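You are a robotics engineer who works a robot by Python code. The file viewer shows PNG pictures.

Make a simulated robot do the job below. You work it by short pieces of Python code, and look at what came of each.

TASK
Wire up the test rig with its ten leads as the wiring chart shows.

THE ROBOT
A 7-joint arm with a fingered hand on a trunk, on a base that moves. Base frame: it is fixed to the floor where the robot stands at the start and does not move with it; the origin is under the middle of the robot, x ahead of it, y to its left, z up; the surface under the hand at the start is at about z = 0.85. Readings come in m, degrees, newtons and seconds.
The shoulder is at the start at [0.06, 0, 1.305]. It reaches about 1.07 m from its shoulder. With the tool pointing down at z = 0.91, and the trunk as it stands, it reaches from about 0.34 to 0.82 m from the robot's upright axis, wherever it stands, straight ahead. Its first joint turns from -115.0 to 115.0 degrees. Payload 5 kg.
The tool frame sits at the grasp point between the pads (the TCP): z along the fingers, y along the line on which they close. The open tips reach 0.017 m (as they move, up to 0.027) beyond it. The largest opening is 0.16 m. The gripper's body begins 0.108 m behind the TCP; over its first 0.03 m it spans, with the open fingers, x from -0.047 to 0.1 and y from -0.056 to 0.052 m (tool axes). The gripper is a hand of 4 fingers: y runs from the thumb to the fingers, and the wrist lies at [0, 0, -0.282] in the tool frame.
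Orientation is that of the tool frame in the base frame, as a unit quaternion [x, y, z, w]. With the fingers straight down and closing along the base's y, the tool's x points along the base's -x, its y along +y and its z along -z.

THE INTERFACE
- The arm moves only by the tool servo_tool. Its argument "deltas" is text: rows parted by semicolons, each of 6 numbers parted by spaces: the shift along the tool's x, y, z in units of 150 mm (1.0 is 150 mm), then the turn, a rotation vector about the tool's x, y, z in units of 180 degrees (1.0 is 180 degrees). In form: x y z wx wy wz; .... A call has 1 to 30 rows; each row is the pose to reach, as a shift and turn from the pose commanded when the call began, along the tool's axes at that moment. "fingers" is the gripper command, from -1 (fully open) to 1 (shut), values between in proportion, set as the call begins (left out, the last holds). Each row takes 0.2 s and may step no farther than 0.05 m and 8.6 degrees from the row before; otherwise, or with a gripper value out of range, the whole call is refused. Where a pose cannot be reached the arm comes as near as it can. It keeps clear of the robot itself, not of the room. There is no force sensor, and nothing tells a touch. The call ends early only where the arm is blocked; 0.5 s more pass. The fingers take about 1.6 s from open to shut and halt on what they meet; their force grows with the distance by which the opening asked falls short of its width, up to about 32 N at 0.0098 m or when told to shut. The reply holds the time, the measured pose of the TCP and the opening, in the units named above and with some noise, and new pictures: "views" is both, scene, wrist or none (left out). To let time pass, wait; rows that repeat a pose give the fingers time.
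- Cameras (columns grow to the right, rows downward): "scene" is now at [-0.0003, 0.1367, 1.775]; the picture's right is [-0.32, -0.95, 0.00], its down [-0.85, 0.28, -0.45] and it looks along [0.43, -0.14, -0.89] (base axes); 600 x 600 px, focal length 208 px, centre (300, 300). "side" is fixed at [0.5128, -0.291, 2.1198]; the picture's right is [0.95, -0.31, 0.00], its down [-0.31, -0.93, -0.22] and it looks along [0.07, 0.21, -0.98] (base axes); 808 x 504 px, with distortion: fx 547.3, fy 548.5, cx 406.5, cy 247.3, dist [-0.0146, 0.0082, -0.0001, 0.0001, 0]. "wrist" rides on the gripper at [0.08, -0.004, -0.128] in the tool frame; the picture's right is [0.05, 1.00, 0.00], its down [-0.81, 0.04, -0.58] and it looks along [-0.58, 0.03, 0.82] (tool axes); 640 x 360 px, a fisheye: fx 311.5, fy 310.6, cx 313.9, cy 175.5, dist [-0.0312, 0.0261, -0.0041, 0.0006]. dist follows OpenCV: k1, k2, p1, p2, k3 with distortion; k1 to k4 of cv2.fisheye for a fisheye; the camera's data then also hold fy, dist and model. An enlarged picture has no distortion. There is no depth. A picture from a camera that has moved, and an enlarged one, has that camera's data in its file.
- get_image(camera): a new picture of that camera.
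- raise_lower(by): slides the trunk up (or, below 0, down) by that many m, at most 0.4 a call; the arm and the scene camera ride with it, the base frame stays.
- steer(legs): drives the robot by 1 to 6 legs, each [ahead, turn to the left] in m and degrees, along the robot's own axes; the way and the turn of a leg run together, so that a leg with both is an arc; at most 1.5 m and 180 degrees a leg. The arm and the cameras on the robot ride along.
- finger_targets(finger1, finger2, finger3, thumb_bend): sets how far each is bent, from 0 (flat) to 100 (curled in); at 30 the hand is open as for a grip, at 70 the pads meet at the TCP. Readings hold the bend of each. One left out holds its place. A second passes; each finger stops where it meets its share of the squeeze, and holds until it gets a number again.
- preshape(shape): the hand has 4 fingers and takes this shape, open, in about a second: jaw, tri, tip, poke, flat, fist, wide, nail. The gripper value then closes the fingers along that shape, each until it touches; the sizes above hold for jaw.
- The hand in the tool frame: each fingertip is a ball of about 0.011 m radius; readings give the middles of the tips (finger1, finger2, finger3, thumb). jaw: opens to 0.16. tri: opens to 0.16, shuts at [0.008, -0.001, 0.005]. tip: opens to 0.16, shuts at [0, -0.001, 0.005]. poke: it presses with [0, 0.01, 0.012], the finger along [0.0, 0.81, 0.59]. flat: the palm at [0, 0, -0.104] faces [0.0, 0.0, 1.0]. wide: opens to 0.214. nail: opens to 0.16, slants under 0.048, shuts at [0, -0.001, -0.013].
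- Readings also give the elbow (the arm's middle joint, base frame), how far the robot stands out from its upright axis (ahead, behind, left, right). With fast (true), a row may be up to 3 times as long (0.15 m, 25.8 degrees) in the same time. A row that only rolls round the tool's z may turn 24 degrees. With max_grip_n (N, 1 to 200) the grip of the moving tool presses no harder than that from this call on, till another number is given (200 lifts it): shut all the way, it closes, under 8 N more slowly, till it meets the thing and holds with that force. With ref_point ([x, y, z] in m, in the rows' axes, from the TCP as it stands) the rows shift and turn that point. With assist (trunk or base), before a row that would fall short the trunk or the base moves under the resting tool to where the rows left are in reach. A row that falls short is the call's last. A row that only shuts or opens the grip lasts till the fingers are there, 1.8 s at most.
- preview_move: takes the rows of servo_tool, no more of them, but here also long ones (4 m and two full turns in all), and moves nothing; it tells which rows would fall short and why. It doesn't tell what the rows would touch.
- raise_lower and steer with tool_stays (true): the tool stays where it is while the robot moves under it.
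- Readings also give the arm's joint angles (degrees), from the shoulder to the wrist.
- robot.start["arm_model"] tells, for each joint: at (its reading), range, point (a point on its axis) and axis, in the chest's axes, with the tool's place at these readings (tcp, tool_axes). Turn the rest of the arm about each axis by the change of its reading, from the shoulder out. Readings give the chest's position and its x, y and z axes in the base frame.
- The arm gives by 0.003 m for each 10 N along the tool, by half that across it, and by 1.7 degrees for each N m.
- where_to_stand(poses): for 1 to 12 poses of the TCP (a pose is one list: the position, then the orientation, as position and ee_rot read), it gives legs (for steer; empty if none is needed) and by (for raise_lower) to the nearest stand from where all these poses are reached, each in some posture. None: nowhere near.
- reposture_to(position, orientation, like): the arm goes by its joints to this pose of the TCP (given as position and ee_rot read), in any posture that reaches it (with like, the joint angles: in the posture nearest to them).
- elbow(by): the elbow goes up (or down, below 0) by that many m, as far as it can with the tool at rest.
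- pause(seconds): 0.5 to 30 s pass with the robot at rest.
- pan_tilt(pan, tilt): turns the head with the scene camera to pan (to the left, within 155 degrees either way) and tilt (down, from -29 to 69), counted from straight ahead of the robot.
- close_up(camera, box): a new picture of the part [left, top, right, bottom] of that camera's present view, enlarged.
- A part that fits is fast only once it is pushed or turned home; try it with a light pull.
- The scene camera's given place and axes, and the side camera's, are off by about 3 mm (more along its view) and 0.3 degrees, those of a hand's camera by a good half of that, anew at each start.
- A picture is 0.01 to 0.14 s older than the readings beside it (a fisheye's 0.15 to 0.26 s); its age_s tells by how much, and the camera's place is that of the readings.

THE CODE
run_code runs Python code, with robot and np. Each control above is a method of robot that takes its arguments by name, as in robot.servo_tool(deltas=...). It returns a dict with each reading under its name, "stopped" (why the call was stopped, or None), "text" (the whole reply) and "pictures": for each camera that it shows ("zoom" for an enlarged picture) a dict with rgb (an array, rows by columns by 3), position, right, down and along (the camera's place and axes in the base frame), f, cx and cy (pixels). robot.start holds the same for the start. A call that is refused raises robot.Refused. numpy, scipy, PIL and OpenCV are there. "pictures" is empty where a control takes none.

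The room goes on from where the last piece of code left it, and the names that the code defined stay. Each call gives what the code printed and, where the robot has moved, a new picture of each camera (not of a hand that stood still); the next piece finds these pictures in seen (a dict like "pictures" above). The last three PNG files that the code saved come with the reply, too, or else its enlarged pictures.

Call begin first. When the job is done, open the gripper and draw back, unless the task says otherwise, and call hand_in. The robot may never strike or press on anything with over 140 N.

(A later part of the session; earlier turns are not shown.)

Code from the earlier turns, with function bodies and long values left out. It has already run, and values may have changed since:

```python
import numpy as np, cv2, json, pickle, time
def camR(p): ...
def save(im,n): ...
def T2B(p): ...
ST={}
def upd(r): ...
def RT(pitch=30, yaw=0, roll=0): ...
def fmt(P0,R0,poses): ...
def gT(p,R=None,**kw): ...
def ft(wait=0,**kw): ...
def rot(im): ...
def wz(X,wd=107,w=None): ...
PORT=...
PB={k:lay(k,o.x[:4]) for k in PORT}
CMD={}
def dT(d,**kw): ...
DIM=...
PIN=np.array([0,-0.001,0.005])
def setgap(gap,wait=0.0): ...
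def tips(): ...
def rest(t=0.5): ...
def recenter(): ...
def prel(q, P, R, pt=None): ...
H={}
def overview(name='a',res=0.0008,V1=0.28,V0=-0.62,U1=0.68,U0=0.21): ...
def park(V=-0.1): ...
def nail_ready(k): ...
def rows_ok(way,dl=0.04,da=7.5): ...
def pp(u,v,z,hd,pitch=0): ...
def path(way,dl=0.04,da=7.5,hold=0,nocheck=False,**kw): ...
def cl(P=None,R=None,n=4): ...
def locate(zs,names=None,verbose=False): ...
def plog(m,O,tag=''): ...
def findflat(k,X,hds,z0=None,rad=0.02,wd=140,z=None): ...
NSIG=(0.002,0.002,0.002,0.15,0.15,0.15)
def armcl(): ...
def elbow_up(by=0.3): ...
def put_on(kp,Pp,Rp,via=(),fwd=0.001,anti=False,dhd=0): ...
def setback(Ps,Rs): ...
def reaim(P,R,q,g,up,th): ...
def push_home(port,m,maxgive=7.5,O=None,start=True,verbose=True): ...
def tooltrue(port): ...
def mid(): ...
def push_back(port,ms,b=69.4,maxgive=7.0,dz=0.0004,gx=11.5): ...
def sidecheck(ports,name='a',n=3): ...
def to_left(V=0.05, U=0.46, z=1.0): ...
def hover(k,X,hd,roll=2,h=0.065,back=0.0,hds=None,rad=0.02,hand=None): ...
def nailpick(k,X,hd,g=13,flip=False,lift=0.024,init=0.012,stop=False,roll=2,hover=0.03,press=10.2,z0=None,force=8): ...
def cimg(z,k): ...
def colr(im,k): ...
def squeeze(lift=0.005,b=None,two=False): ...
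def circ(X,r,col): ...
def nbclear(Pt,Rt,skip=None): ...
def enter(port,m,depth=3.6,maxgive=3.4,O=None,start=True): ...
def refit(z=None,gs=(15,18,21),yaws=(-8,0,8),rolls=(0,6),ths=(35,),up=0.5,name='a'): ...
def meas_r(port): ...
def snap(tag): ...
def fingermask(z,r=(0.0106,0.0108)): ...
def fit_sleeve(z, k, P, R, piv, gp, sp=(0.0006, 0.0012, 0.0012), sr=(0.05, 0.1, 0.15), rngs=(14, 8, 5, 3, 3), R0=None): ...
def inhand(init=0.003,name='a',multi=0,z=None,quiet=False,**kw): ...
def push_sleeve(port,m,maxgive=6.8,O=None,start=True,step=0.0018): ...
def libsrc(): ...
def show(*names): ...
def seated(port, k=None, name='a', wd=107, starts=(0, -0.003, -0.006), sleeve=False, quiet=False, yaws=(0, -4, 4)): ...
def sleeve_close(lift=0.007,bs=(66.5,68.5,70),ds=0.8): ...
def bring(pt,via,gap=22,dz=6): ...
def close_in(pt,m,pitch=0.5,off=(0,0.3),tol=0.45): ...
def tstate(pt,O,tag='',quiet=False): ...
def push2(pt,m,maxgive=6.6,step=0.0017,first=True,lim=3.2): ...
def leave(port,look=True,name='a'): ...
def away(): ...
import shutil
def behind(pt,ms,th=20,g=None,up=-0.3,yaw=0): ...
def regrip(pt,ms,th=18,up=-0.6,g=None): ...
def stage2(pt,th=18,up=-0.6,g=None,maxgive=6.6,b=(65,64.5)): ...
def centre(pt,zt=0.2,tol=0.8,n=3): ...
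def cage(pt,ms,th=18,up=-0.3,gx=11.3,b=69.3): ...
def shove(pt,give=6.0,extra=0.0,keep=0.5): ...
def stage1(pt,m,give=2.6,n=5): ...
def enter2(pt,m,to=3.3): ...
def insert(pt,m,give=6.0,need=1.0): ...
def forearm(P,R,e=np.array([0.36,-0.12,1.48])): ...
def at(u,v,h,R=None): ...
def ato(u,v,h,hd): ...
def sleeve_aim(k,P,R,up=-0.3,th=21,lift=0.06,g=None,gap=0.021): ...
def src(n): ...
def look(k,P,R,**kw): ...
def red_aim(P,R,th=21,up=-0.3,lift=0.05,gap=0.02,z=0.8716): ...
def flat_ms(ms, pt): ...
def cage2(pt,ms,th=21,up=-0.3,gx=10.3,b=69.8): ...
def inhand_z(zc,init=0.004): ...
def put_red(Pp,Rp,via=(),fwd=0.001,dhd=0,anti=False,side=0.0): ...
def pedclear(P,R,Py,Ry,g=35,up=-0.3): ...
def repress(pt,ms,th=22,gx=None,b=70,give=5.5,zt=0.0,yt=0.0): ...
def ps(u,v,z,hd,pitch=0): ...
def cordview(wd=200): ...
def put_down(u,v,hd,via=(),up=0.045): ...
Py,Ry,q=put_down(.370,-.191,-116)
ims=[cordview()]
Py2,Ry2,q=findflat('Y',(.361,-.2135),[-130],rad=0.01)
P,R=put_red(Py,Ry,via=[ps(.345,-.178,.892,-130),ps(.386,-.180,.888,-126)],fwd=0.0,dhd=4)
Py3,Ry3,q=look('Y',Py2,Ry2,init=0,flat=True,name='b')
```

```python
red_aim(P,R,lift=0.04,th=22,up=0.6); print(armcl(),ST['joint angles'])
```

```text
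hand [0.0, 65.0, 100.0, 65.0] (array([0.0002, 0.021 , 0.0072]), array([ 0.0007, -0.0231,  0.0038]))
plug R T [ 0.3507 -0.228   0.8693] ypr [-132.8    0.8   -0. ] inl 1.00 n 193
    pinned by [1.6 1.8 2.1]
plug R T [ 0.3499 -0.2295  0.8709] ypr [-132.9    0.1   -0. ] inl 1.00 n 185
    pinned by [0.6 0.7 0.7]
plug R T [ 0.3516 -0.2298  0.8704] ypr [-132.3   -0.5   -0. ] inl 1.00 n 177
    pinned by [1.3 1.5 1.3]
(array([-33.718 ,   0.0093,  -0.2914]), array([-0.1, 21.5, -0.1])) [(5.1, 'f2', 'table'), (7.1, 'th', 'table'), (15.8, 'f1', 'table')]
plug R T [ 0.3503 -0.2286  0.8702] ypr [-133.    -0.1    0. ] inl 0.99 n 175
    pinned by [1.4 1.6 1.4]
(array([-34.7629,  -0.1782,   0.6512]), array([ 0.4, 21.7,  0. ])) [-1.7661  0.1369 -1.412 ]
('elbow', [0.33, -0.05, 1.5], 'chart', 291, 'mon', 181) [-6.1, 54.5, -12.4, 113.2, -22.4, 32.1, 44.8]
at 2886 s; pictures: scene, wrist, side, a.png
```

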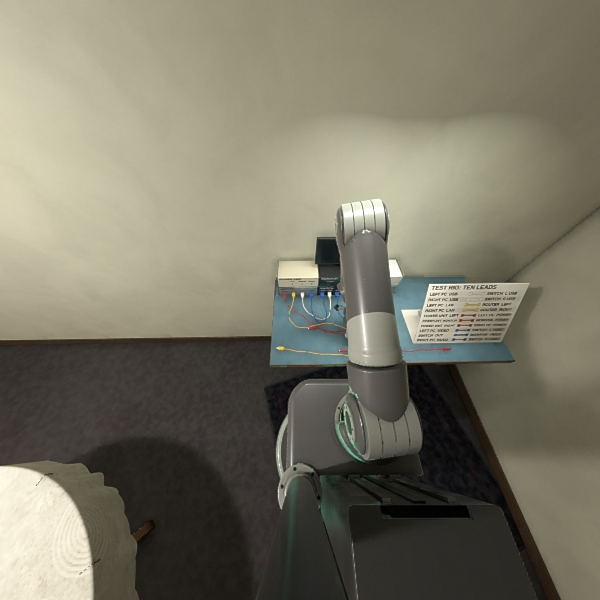

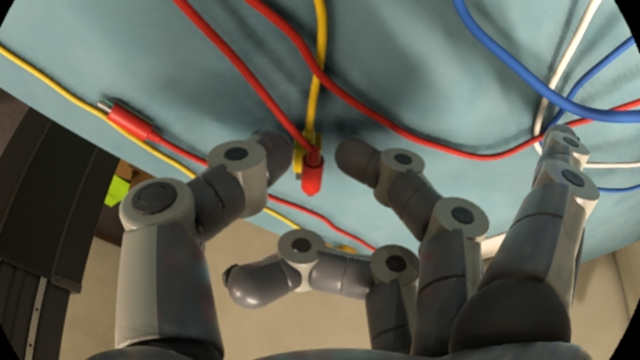

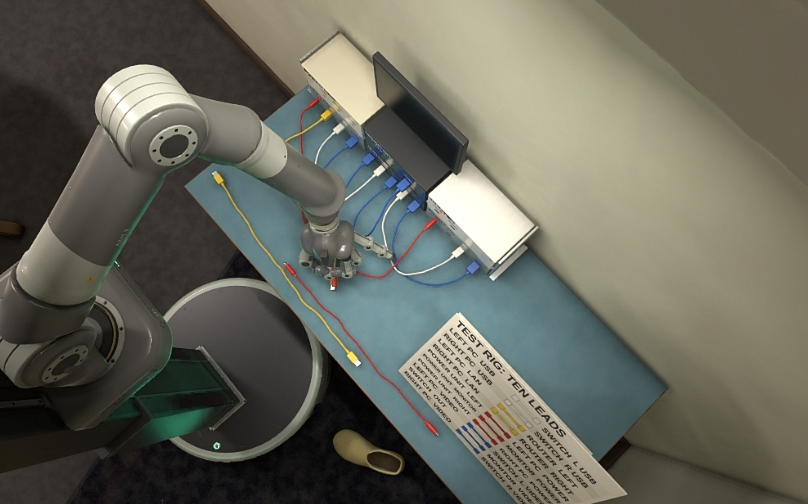

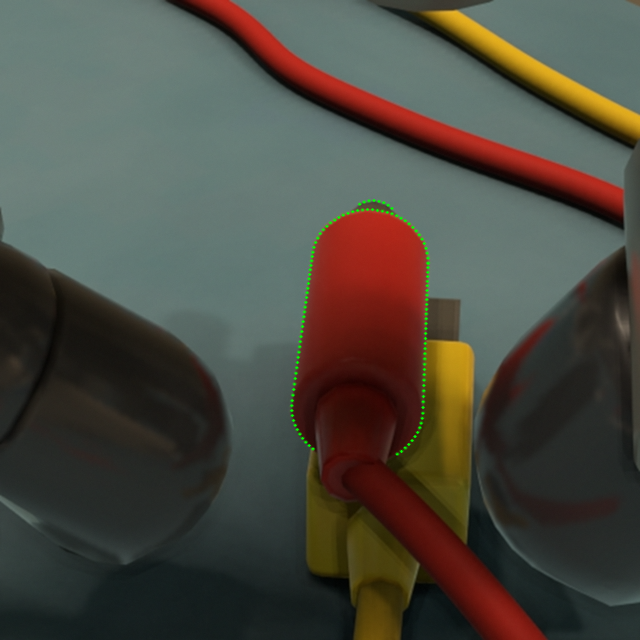

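```python
q=sleeve_close(ds=.7)
```

```text
d 23.7 23.7 [ 0.2 10.9  6.9] [  0.2 -12.7   4.9]
   in hand [-35.7  -0.3   0.6] [ 0.1 22.9 -0.1] inl 0.98 sc 180 n 140 T [ 0.3506 -0.229   0.8767] [-132.7    1.1   -0. ]
at 2892 s; pictures: scene, wrist, side, a.png
```

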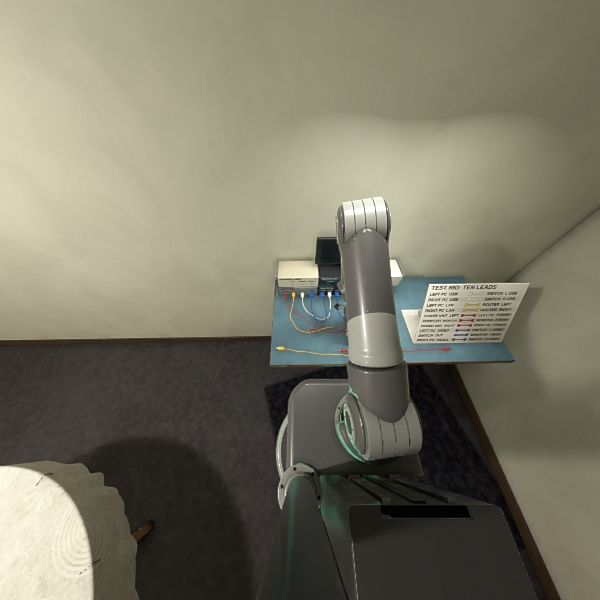

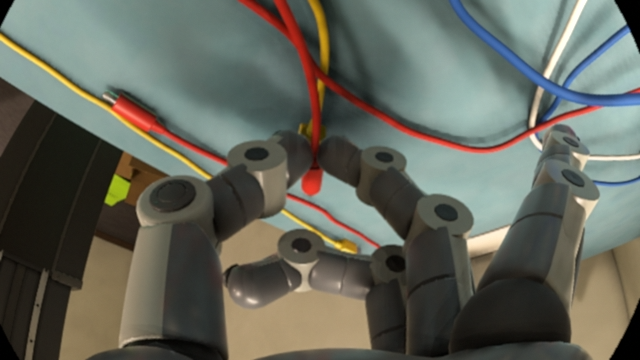

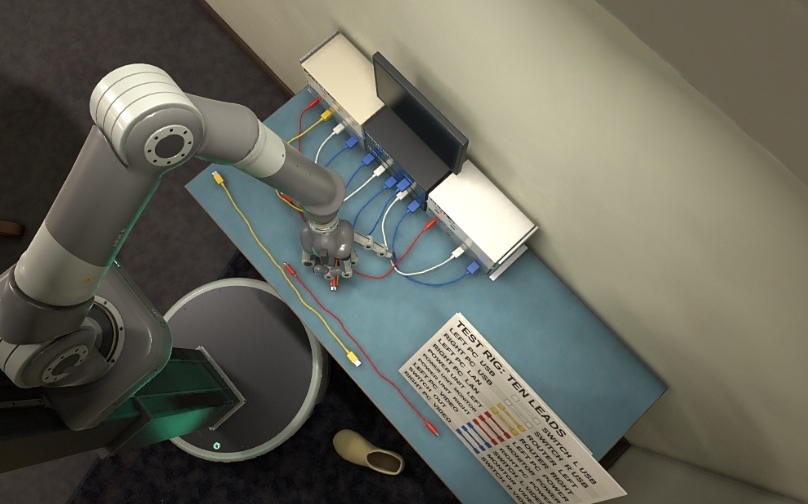

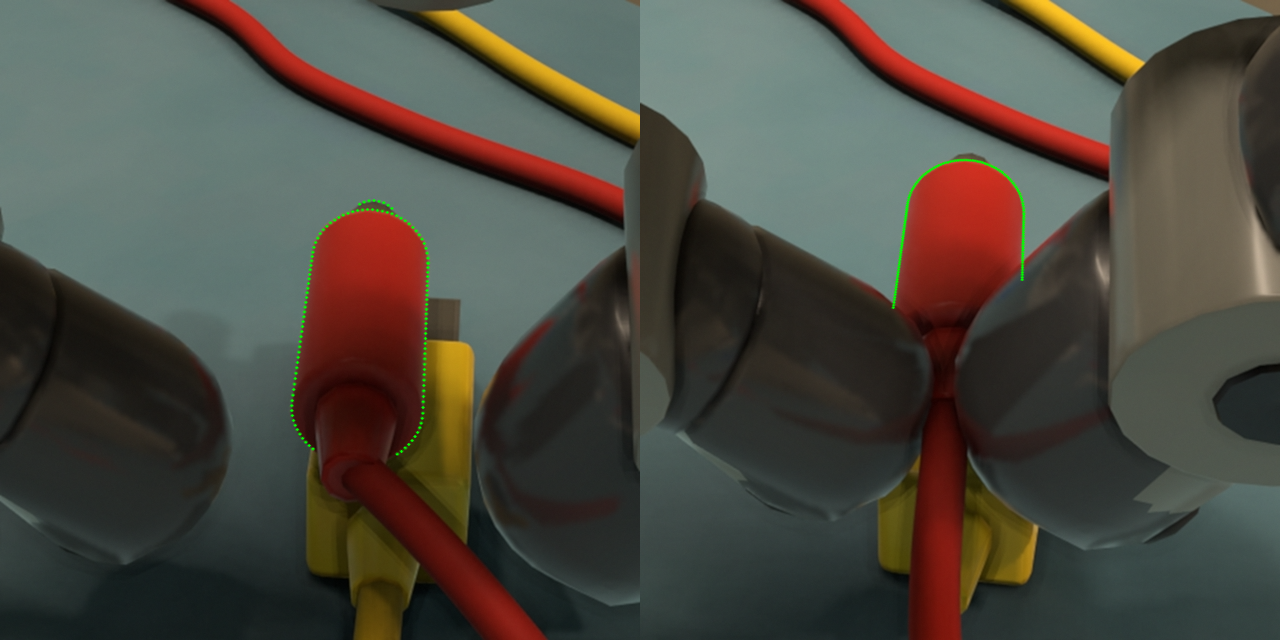

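```python
pt='PU_LEFT'
m=bring(pt,[pp(.352,-.225,.925,-130),pp(.365,-.15,.97,-100),pp(.42,.0,1.0,-55),pp(.49,.14,.995,-15),pp(.56,.125,.975,-2)])
```

```text
('elbow', [0.26, 0.04, 1.56], 'chart', 533, 'mon', 209)
PU_LEFT tip [-22.9   2.1   5.5] sh [-31.9   2.2   5.3] ypr [-0.3 -1.2 -0.1] | hand [-35.7  -0.4   0.6] [ 0.5 21.6  0.1] inl 0.97 n 28 e 1.8
at 2899 s; pictures: scene, wrist, side, a.png
```

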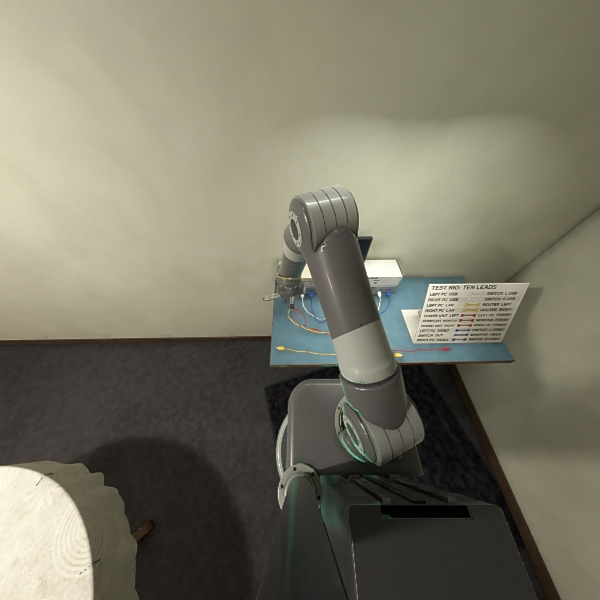

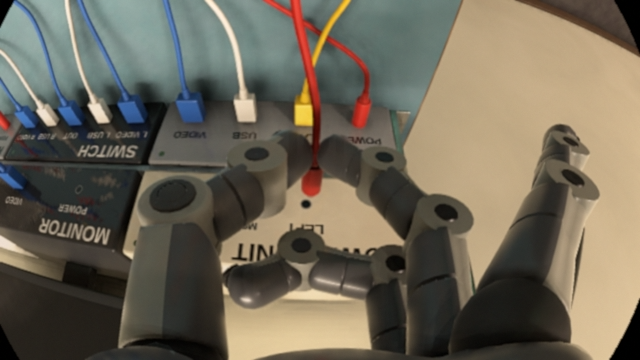

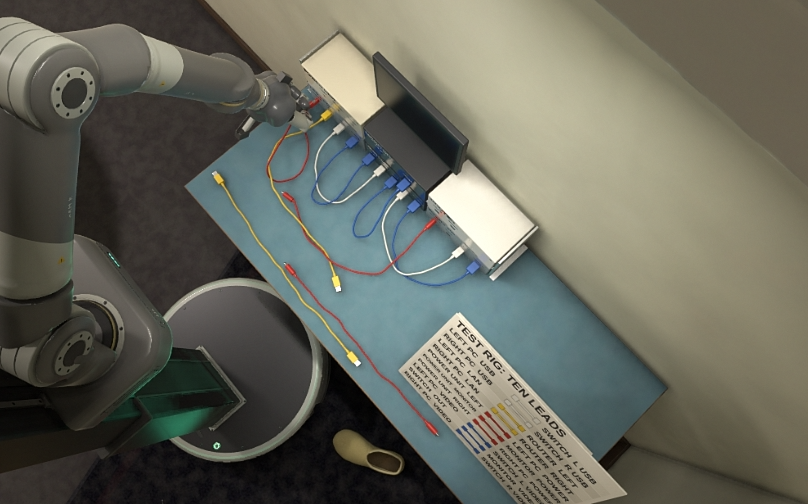

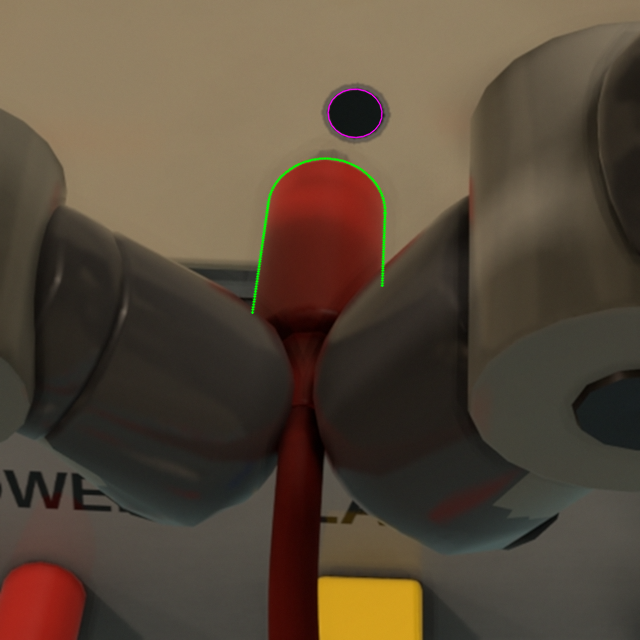

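```python
m=close_in(pt,m,pitch=-0.5,off=(0,0.2)); shutil.copy('a.png','b.png')
ok=insert(pt,m); print(ok)
```

```text
PU_LEFT tip [-7.3  0.1  0.8] sh [-16.3  -0.    0.7] ypr [ 0.4 -0.3  0. ] | hand [-35.7  -0.3   0.7] [ 0.3 21.6 -0. ] inl 0.97 n 28 e 2.0
lineup 3 [[-5.4, -1.4, 0.4], [-2.5, 1.3, -0.3], [-2.4, 0.1, 0.4]] [-0.2 -0.4  0. ]
[(np.float64(63.6), 'f2', 'LPC_LAN'), (np.float64(65.1), 'th', 'LPC_LAN'), (np.float64(66.3), 'f2', 'LPC_POWER')]
start pinch [-46.9  -0.1   1. ] mid [-46.7  -0.    0.1] give [ 0.4 -0.   0.2] tips [10.9  6.9] [-12.7   4.9]
entered pinch [-41.7   0.3   0.8] mid [-41.5   0.4  -0.1] give [-0.5  0.5  0. ] tips [10.9  6.9] [-12.7   4.9]
depth 2.8
before pinch [-41.7   0.3   0.8] mid [-41.5   0.4  -0.1] give [-0.5  0.5  0.1] tips [10.9  6.9] [-12.7   4.9]
after 12.0 pinch [-34.5  -0.4   0.6] mid [-34.5  -1.4   0.2] give [ 1.2 -0.3 -0.2] tips [10.9  6.9] [-14.8   3.8]
True
at 2907 s; pictures: scene, wrist, side, b.png, a.png
```

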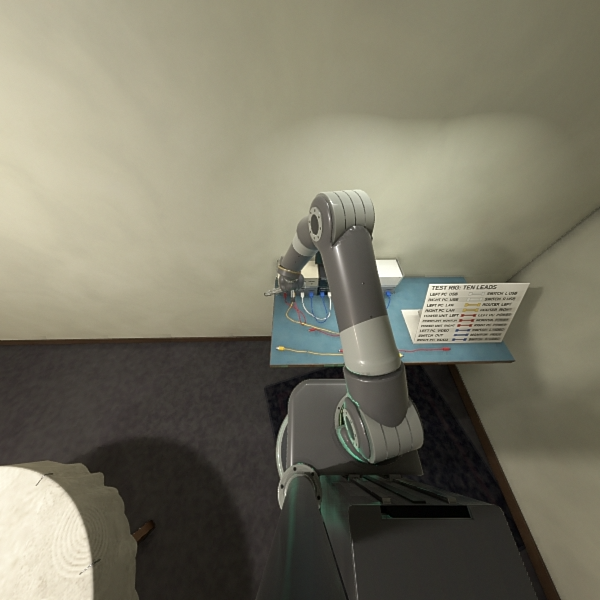

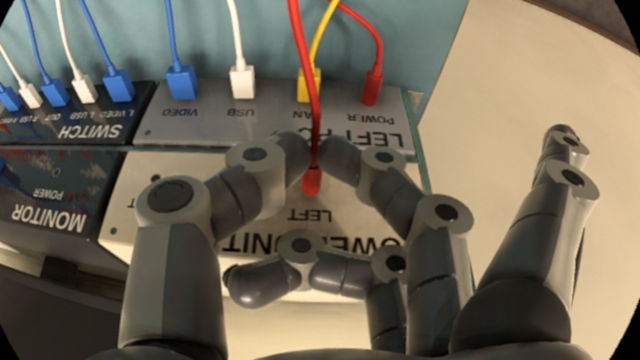

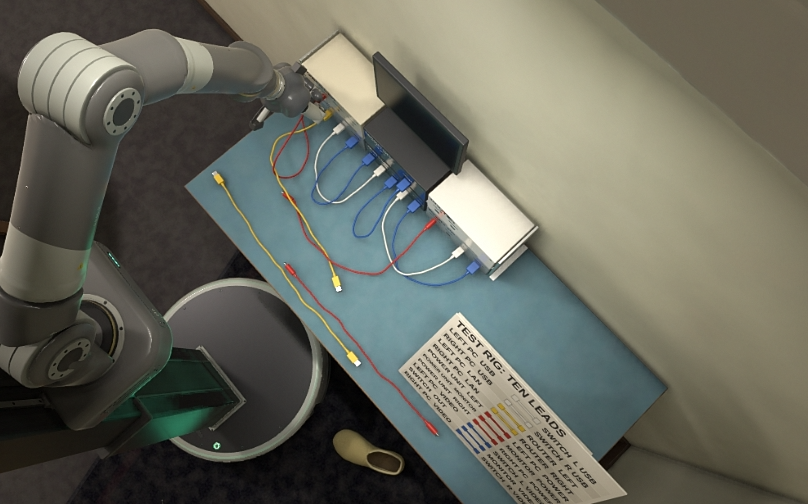

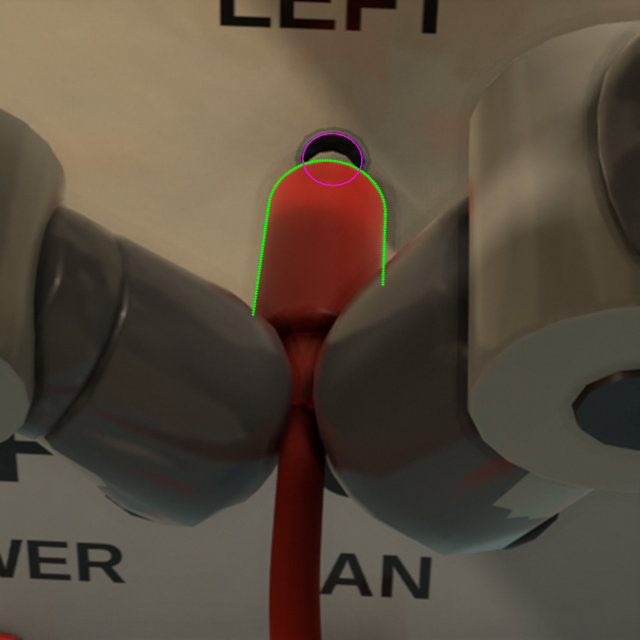

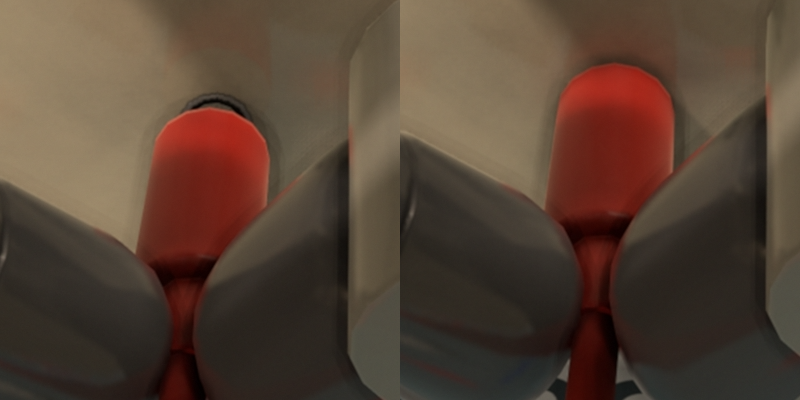

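```python
ms=leave(pt,name='a'); away(); dT([-0.05,0,0.03]); park(); rest(); overview('b'); sidecheck(['LPC_POWER','PU_LEFT','LPC_LAN','SW_LUSB'],'c')
```

```text
PU_LEFT shoulder [ 1.2 -0.1 -0.6] [0.4 1.5 0. ] hand [-40.3   0.4  16.9   0.3  23.3  -0.1] inl 0.92
at 2916 s; pictures: scene, wrist, side, a.png, b.png, c.png
```

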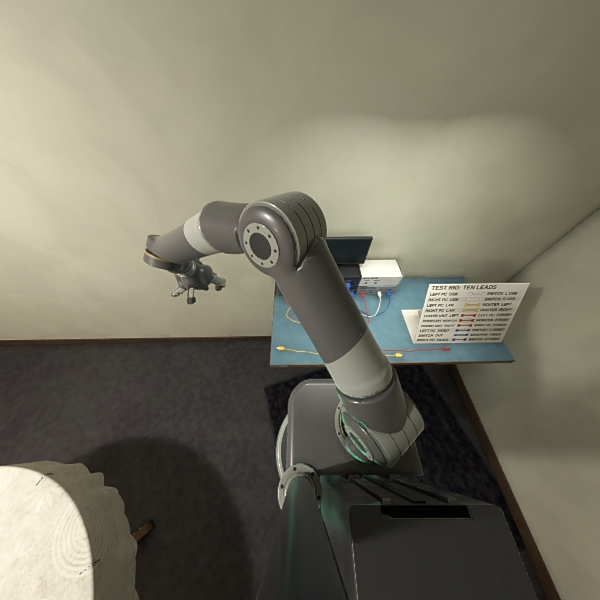

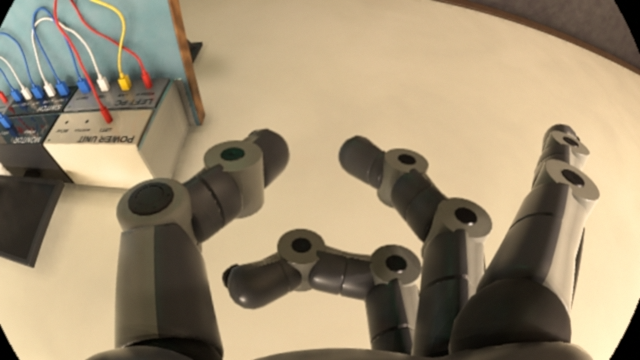

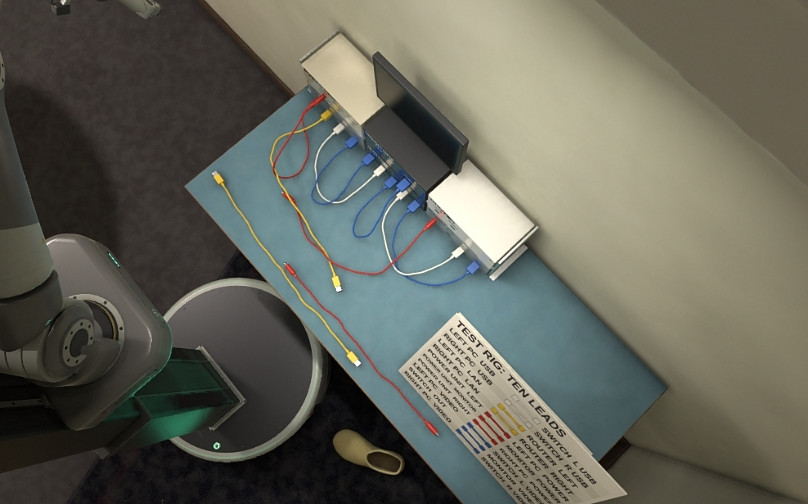

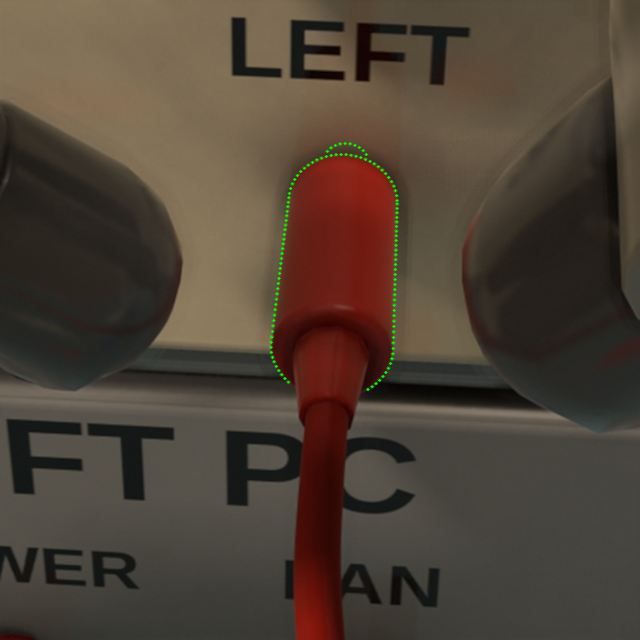

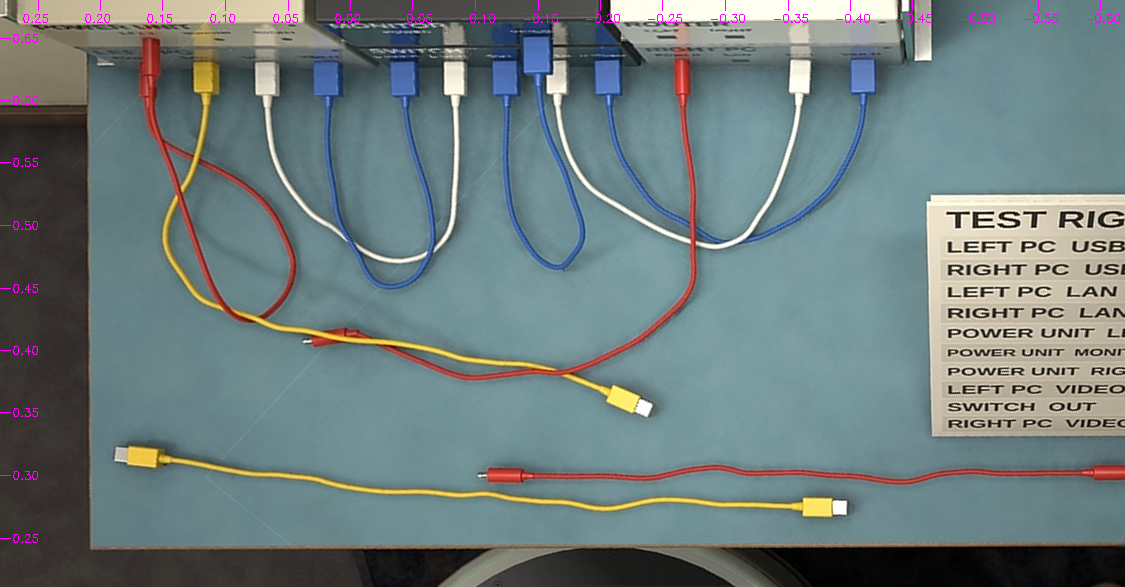

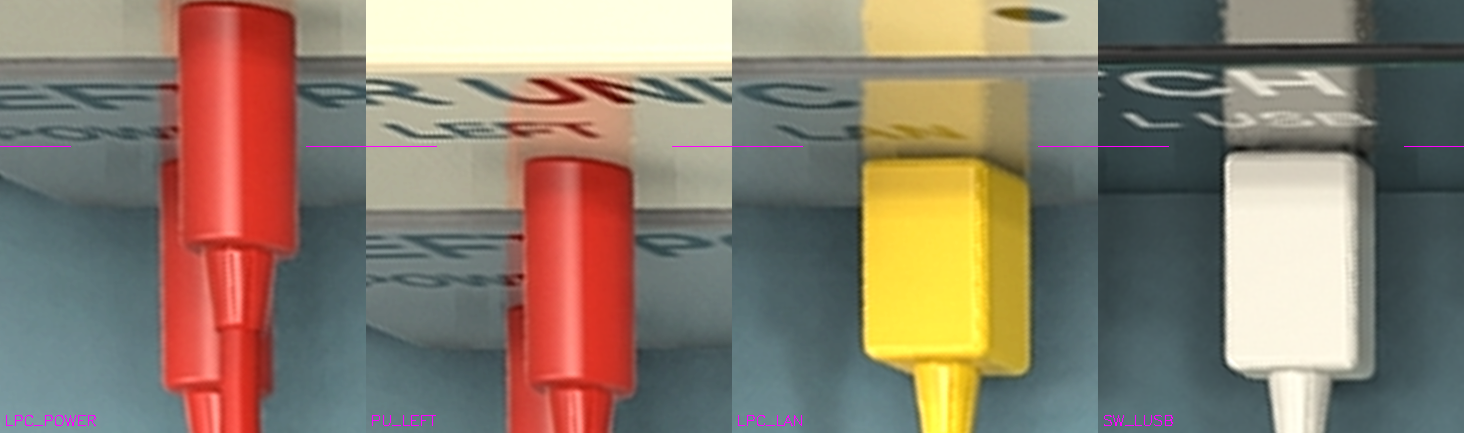

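```python
open('lib68.py','w').write('''
def approach(pt,th=22,gap=0.021,h=0.019):
    k=PORT[pt][2]; R=RT(th,0); G=PB[pt]+T2B([-(DIM[k]['L']+12)/1000,0,h]); H['sleeve']=0; setgap(gap,0.5)
    way=[(G+T2B([-0.06,0,0.09])-R@PIN,R),(G+T2B([-0.015,0,0.025])-R@PIN,R),(G-R@PIN,R)]
    if not rows_ok(way): raise RuntimeError('no way')
    path(way[:1]); path(way[1:],dl=0.02); rest(); recenter(); ms=seated(pt,starts=(0,-0.002)); print(nbclear(ms['Pt']-[0,0,h],ms['Rt'],pt),armcl()); return ms
''')
exec(open('lib68.py').read())
gT([.46,.10,1.08],RT(20,0))
pt='SW_LUSB'; ms=approach(pt)
```

```text
SW_LUSB shoulder [-1.5  0.2  1. ] [-0.8 -1.8 -0.7] hand [-34.5  -0.2  20.9   0.8  20.1   0.6] inl 0.77
[(np.float64(-1.2), 'f2', 'SW_LVIDEO'), (np.float64(1.6), 'th', 'SW_OUT'), (np.float64(29.8), 'th', 'MON_VIDEO')] ('elbow', [0.31, -0.05, 1.51], 'chart', 327, 'mon', 144)
at 2923 s; pictures: scene, wrist, side, a.png
```

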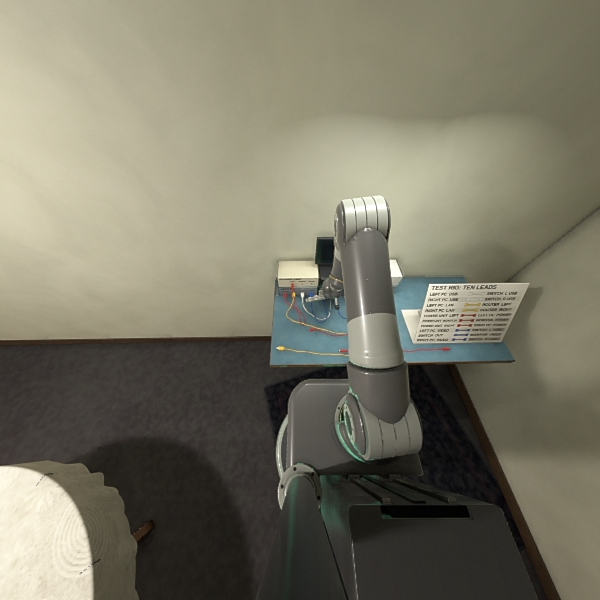

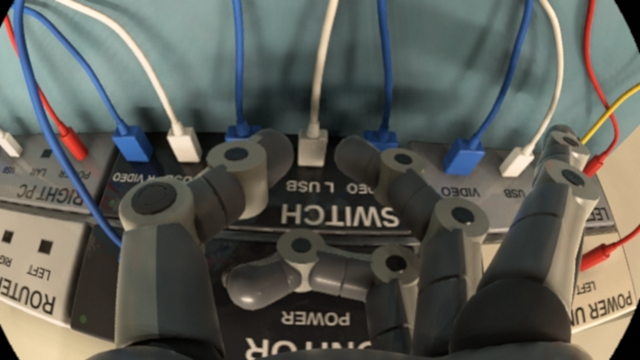

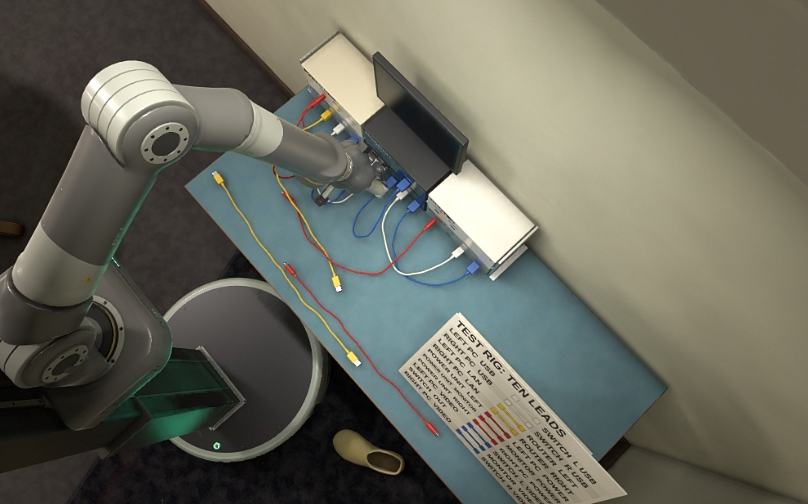

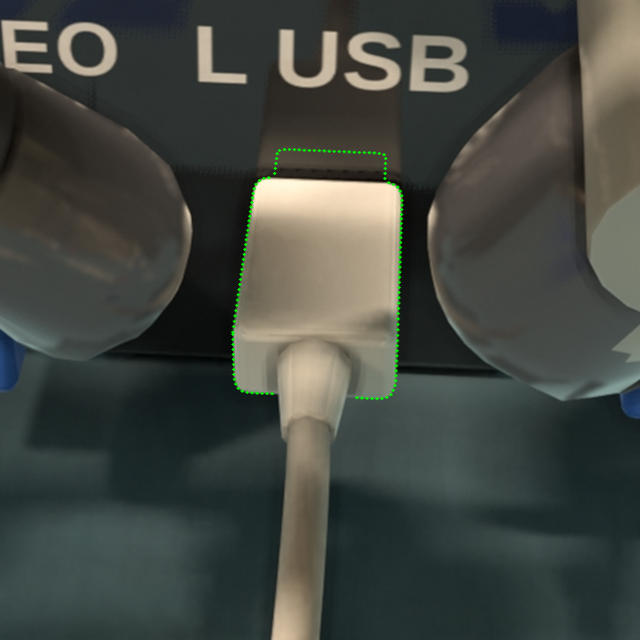

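```python
dT([-0.03,0,0.012],dl=0.015); dT([-0.06,0,0.08]); gT([.47,-.25,1.03],RT(22,0))
pt='RPC_USB'; ms=approach(pt,gap=0.018)
p,md,gv=repress(pt,ms,b=69.8,gx=10.5)
```

```text
RPC_USB shoulder [-1.   0.6  0.6] [-3.5 -0.3  0.8] hand [-36.3  -0.9  19.6   3.7  21.5  -0.9] inl 0.77
[(np.float64(7.5), 'th', 'RPC_VIDEO'), (np.float64(32.7), 'f1', 'SW_RVIDEO'), (np.float64(37.7), 'f1', 'RPC_POWER')] ('elbow', [0.32, -0.19, 1.47], 'chart', 62, 'mon', 168)
Traceback (most recent call last):
  File "code310", line 3, in <module>
    p,md,gv=repress(pt,ms,b=69.8,gx=10.5)
            ~~~~~~~^^^^^^^^^^^^^^^^^^^^^^
TypeError: 'NoneType' object is not subscriptable
at 2933 s; pictures: scene, wrist, side, a.png
```

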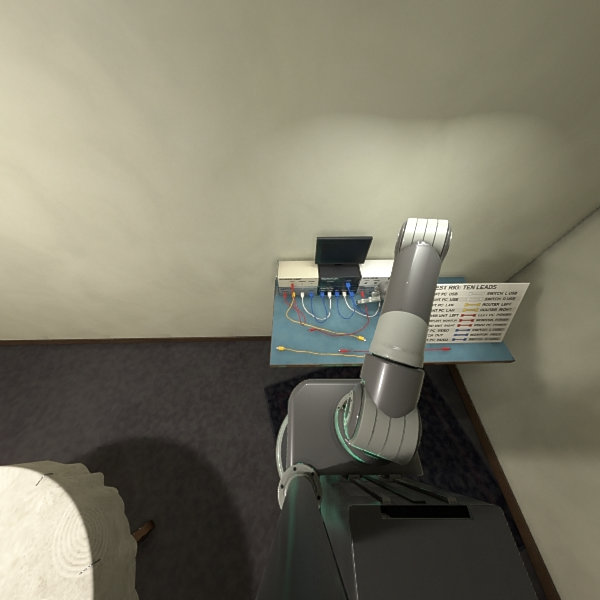

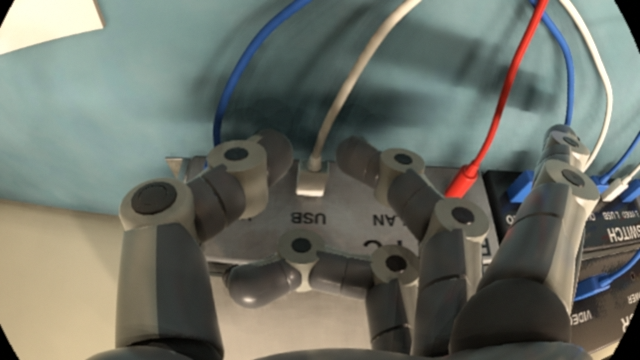

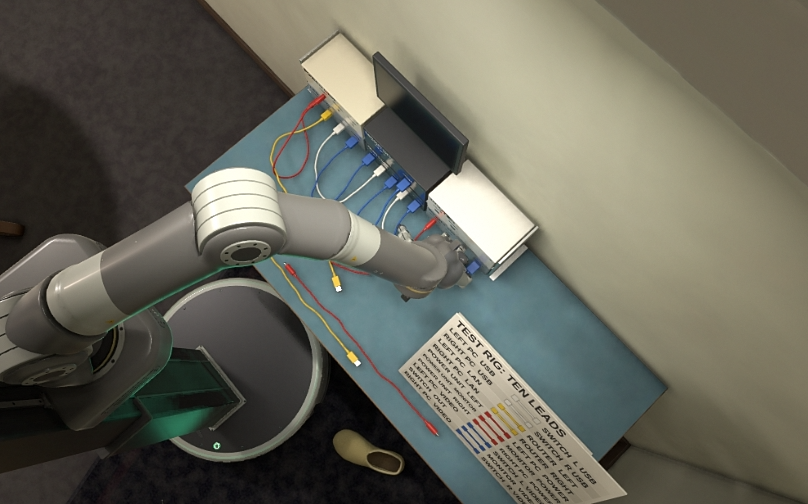

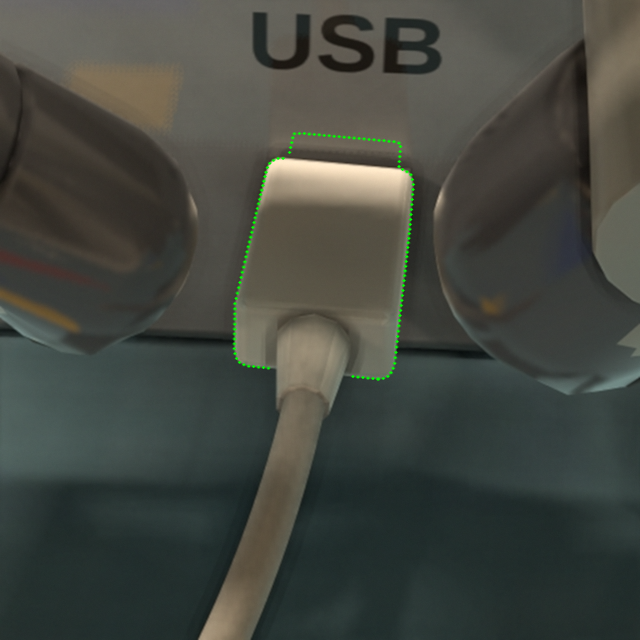

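```python
P,R,q=look('W',ms['P'],ms['R'],init=0.002,sig=(0.003,0.003,0.003,0.03,0.03,0.05)); print(prel(q,P,R), cl(n=3), armcl())
show('tooltrue','locate')
```

```text
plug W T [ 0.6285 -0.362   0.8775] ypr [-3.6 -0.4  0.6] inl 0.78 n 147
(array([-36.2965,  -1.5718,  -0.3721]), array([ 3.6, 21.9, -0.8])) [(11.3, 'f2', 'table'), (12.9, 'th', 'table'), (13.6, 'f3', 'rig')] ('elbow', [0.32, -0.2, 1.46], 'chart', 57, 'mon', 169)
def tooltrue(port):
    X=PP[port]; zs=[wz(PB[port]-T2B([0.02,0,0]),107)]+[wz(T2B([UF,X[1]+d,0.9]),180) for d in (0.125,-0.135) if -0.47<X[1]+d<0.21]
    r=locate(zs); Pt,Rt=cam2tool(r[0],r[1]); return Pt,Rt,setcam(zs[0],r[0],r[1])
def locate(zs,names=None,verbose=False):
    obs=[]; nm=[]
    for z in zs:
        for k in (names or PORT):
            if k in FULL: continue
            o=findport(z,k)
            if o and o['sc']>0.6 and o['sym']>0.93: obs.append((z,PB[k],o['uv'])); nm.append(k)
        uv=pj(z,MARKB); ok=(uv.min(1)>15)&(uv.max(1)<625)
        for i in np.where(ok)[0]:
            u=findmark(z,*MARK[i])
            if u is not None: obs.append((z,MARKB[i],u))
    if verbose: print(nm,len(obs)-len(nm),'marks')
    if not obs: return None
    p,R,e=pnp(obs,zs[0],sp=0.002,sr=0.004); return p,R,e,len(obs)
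at 2933 s; pictures: a.png
```

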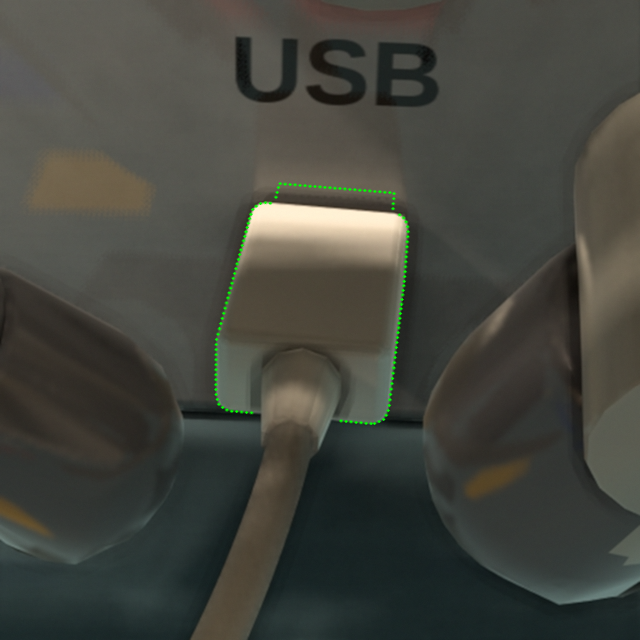

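```python
open('lib69.py','w').write('''
if '_locate0' not in globals(): _locate0=locate
LAST={}
def locate(zs,names=None,verbose=False):
    r=_locate0(zs,names,verbose); z=zs[0]; p0=np.array(z['position']); R0=camR(z)
    if r is None or r[3]<2:
        print('   (few rig marks: %d)'%(0 if r is None else r[3]))
        if r is None: return p0+LAST.get('dp',0),LAST.get('dR',np.eye(3))@R0,0.0,0
        return r
    LAST['dp']=r[0]-p0; LAST['dR']=r[1]@R0.T; return r
''')
exec(open('lib69.py').read())
ft(0.5,finger2=67.5,thumb_bend=67.5); ft(0.5,finger2=69.8,thumb_bend=69.8); print(tips()); im0=rot(wz(PB[pt]-T2B([.02,0,0]),107)['rgb'])
P0,R0=CMD['P'],CMD['R']; P1=P0+T2B([0.0065,-0.0005,0]); P2=P0+T2B([0.0005,-0.0005,0])
r=upd(robot.servo_tool(deltas=fmt(P0,R0,[(P1,R0),(P1,R0),(P2,R0),(P2,R0)]))); CMD['P']=P2; rest(); print(r['stopped'],tips())
im1=rot(wz(PB[pt]-T2B([.02,0,0]),107)['rgb']); save(np.hstack([im0,im1]),'b')
ms=leave(pt,name='a')
```

```text
(array([0.0001, 0.0129, 0.0074]), array([ 0.0002, -0.0158,  0.0046]))
None (array([-0.0001,  0.0116,  0.007 ]), array([ 0.0004, -0.0135,  0.0046]))
   (few rig marks: 0)
RPC_USB shoulder [ 0.7 -1.5  0.6] [-1.6  3.2  0.9] hand [-38.6   0.1  15.1   1.7  25.4  -1.2] inl 0.88
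at 2942 s; pictures: scene, wrist, side, b.png, a.png
```

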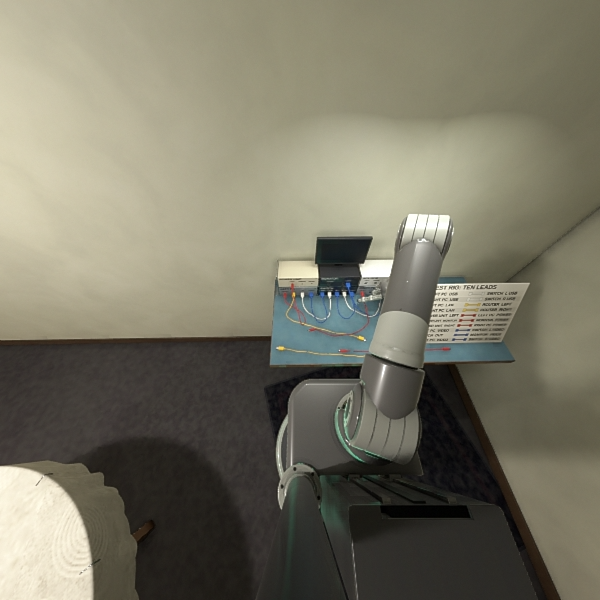

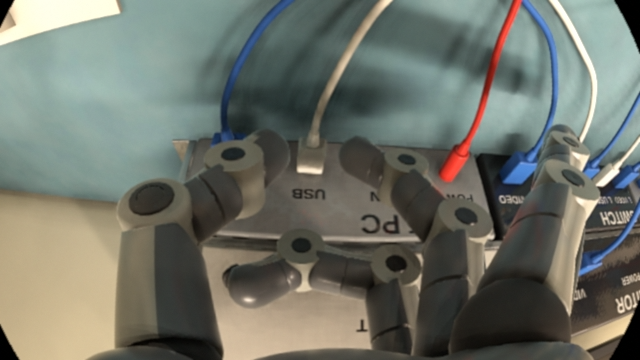

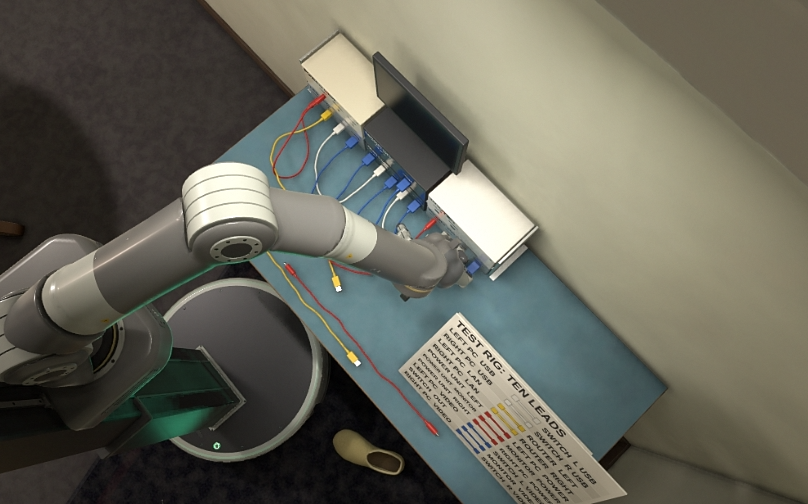

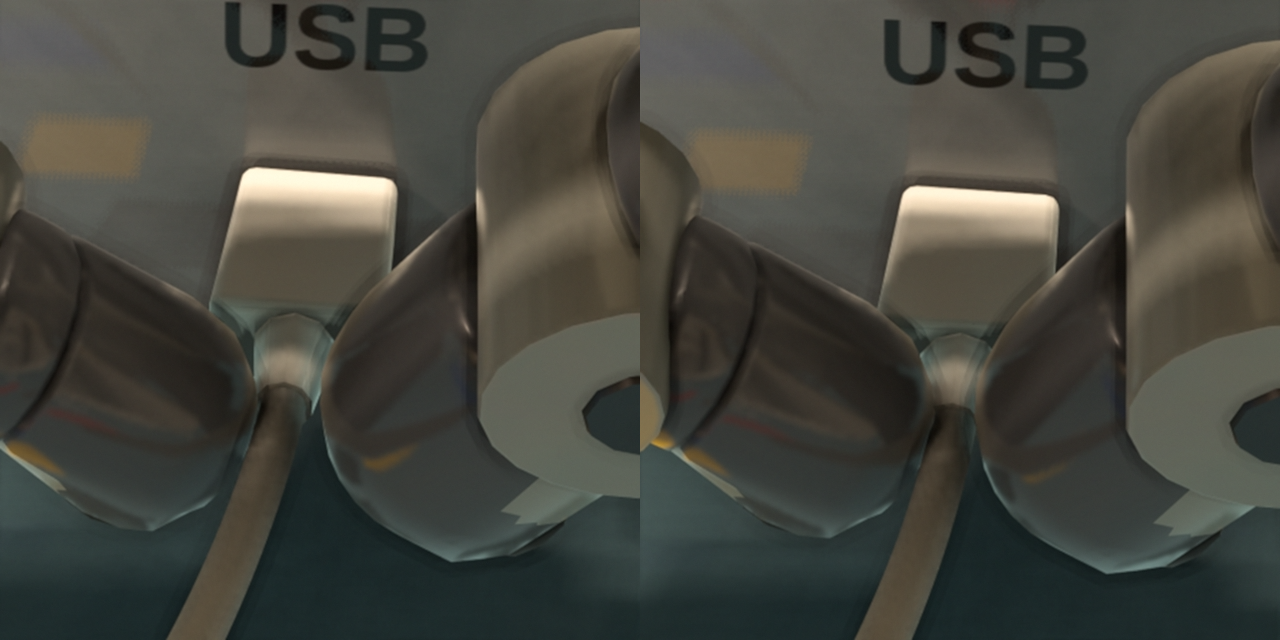

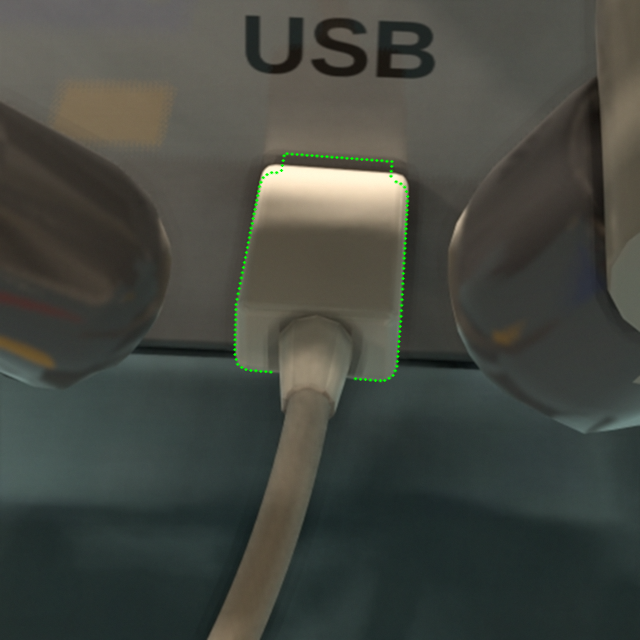

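```python
dT([-0.02,0,0.03],dl=0.015); gT([.47,-.22,1.03],RT(20,-20)); rest(); sidecheck(['RPC_POWER','RPC_USB','RPC_VIDEO'],'c')
nail_ready('Y'); way=[(T2B([.40,-.21,1.0]),RT(0,-80))]; print(rows_ok(way)); path(way)
Py,Ry,q=hover('Y',(.360,-.218),-116); print(armcl(),ST['joint angles'])
```

```text
True
found Y [ 0.3574 -0.2313  0.8587] [-114.1    2.1   -0.3] inl 0.91
('elbow', [0.31, -0.02, 1.52], 'chart', 238, 'mon', 276) [-15.2, 52.3, -37.4, 128.1, -89.0, -33.1, 123.0]
at 2955 s; pictures: scene, wrist, side, c.png, a.png
```

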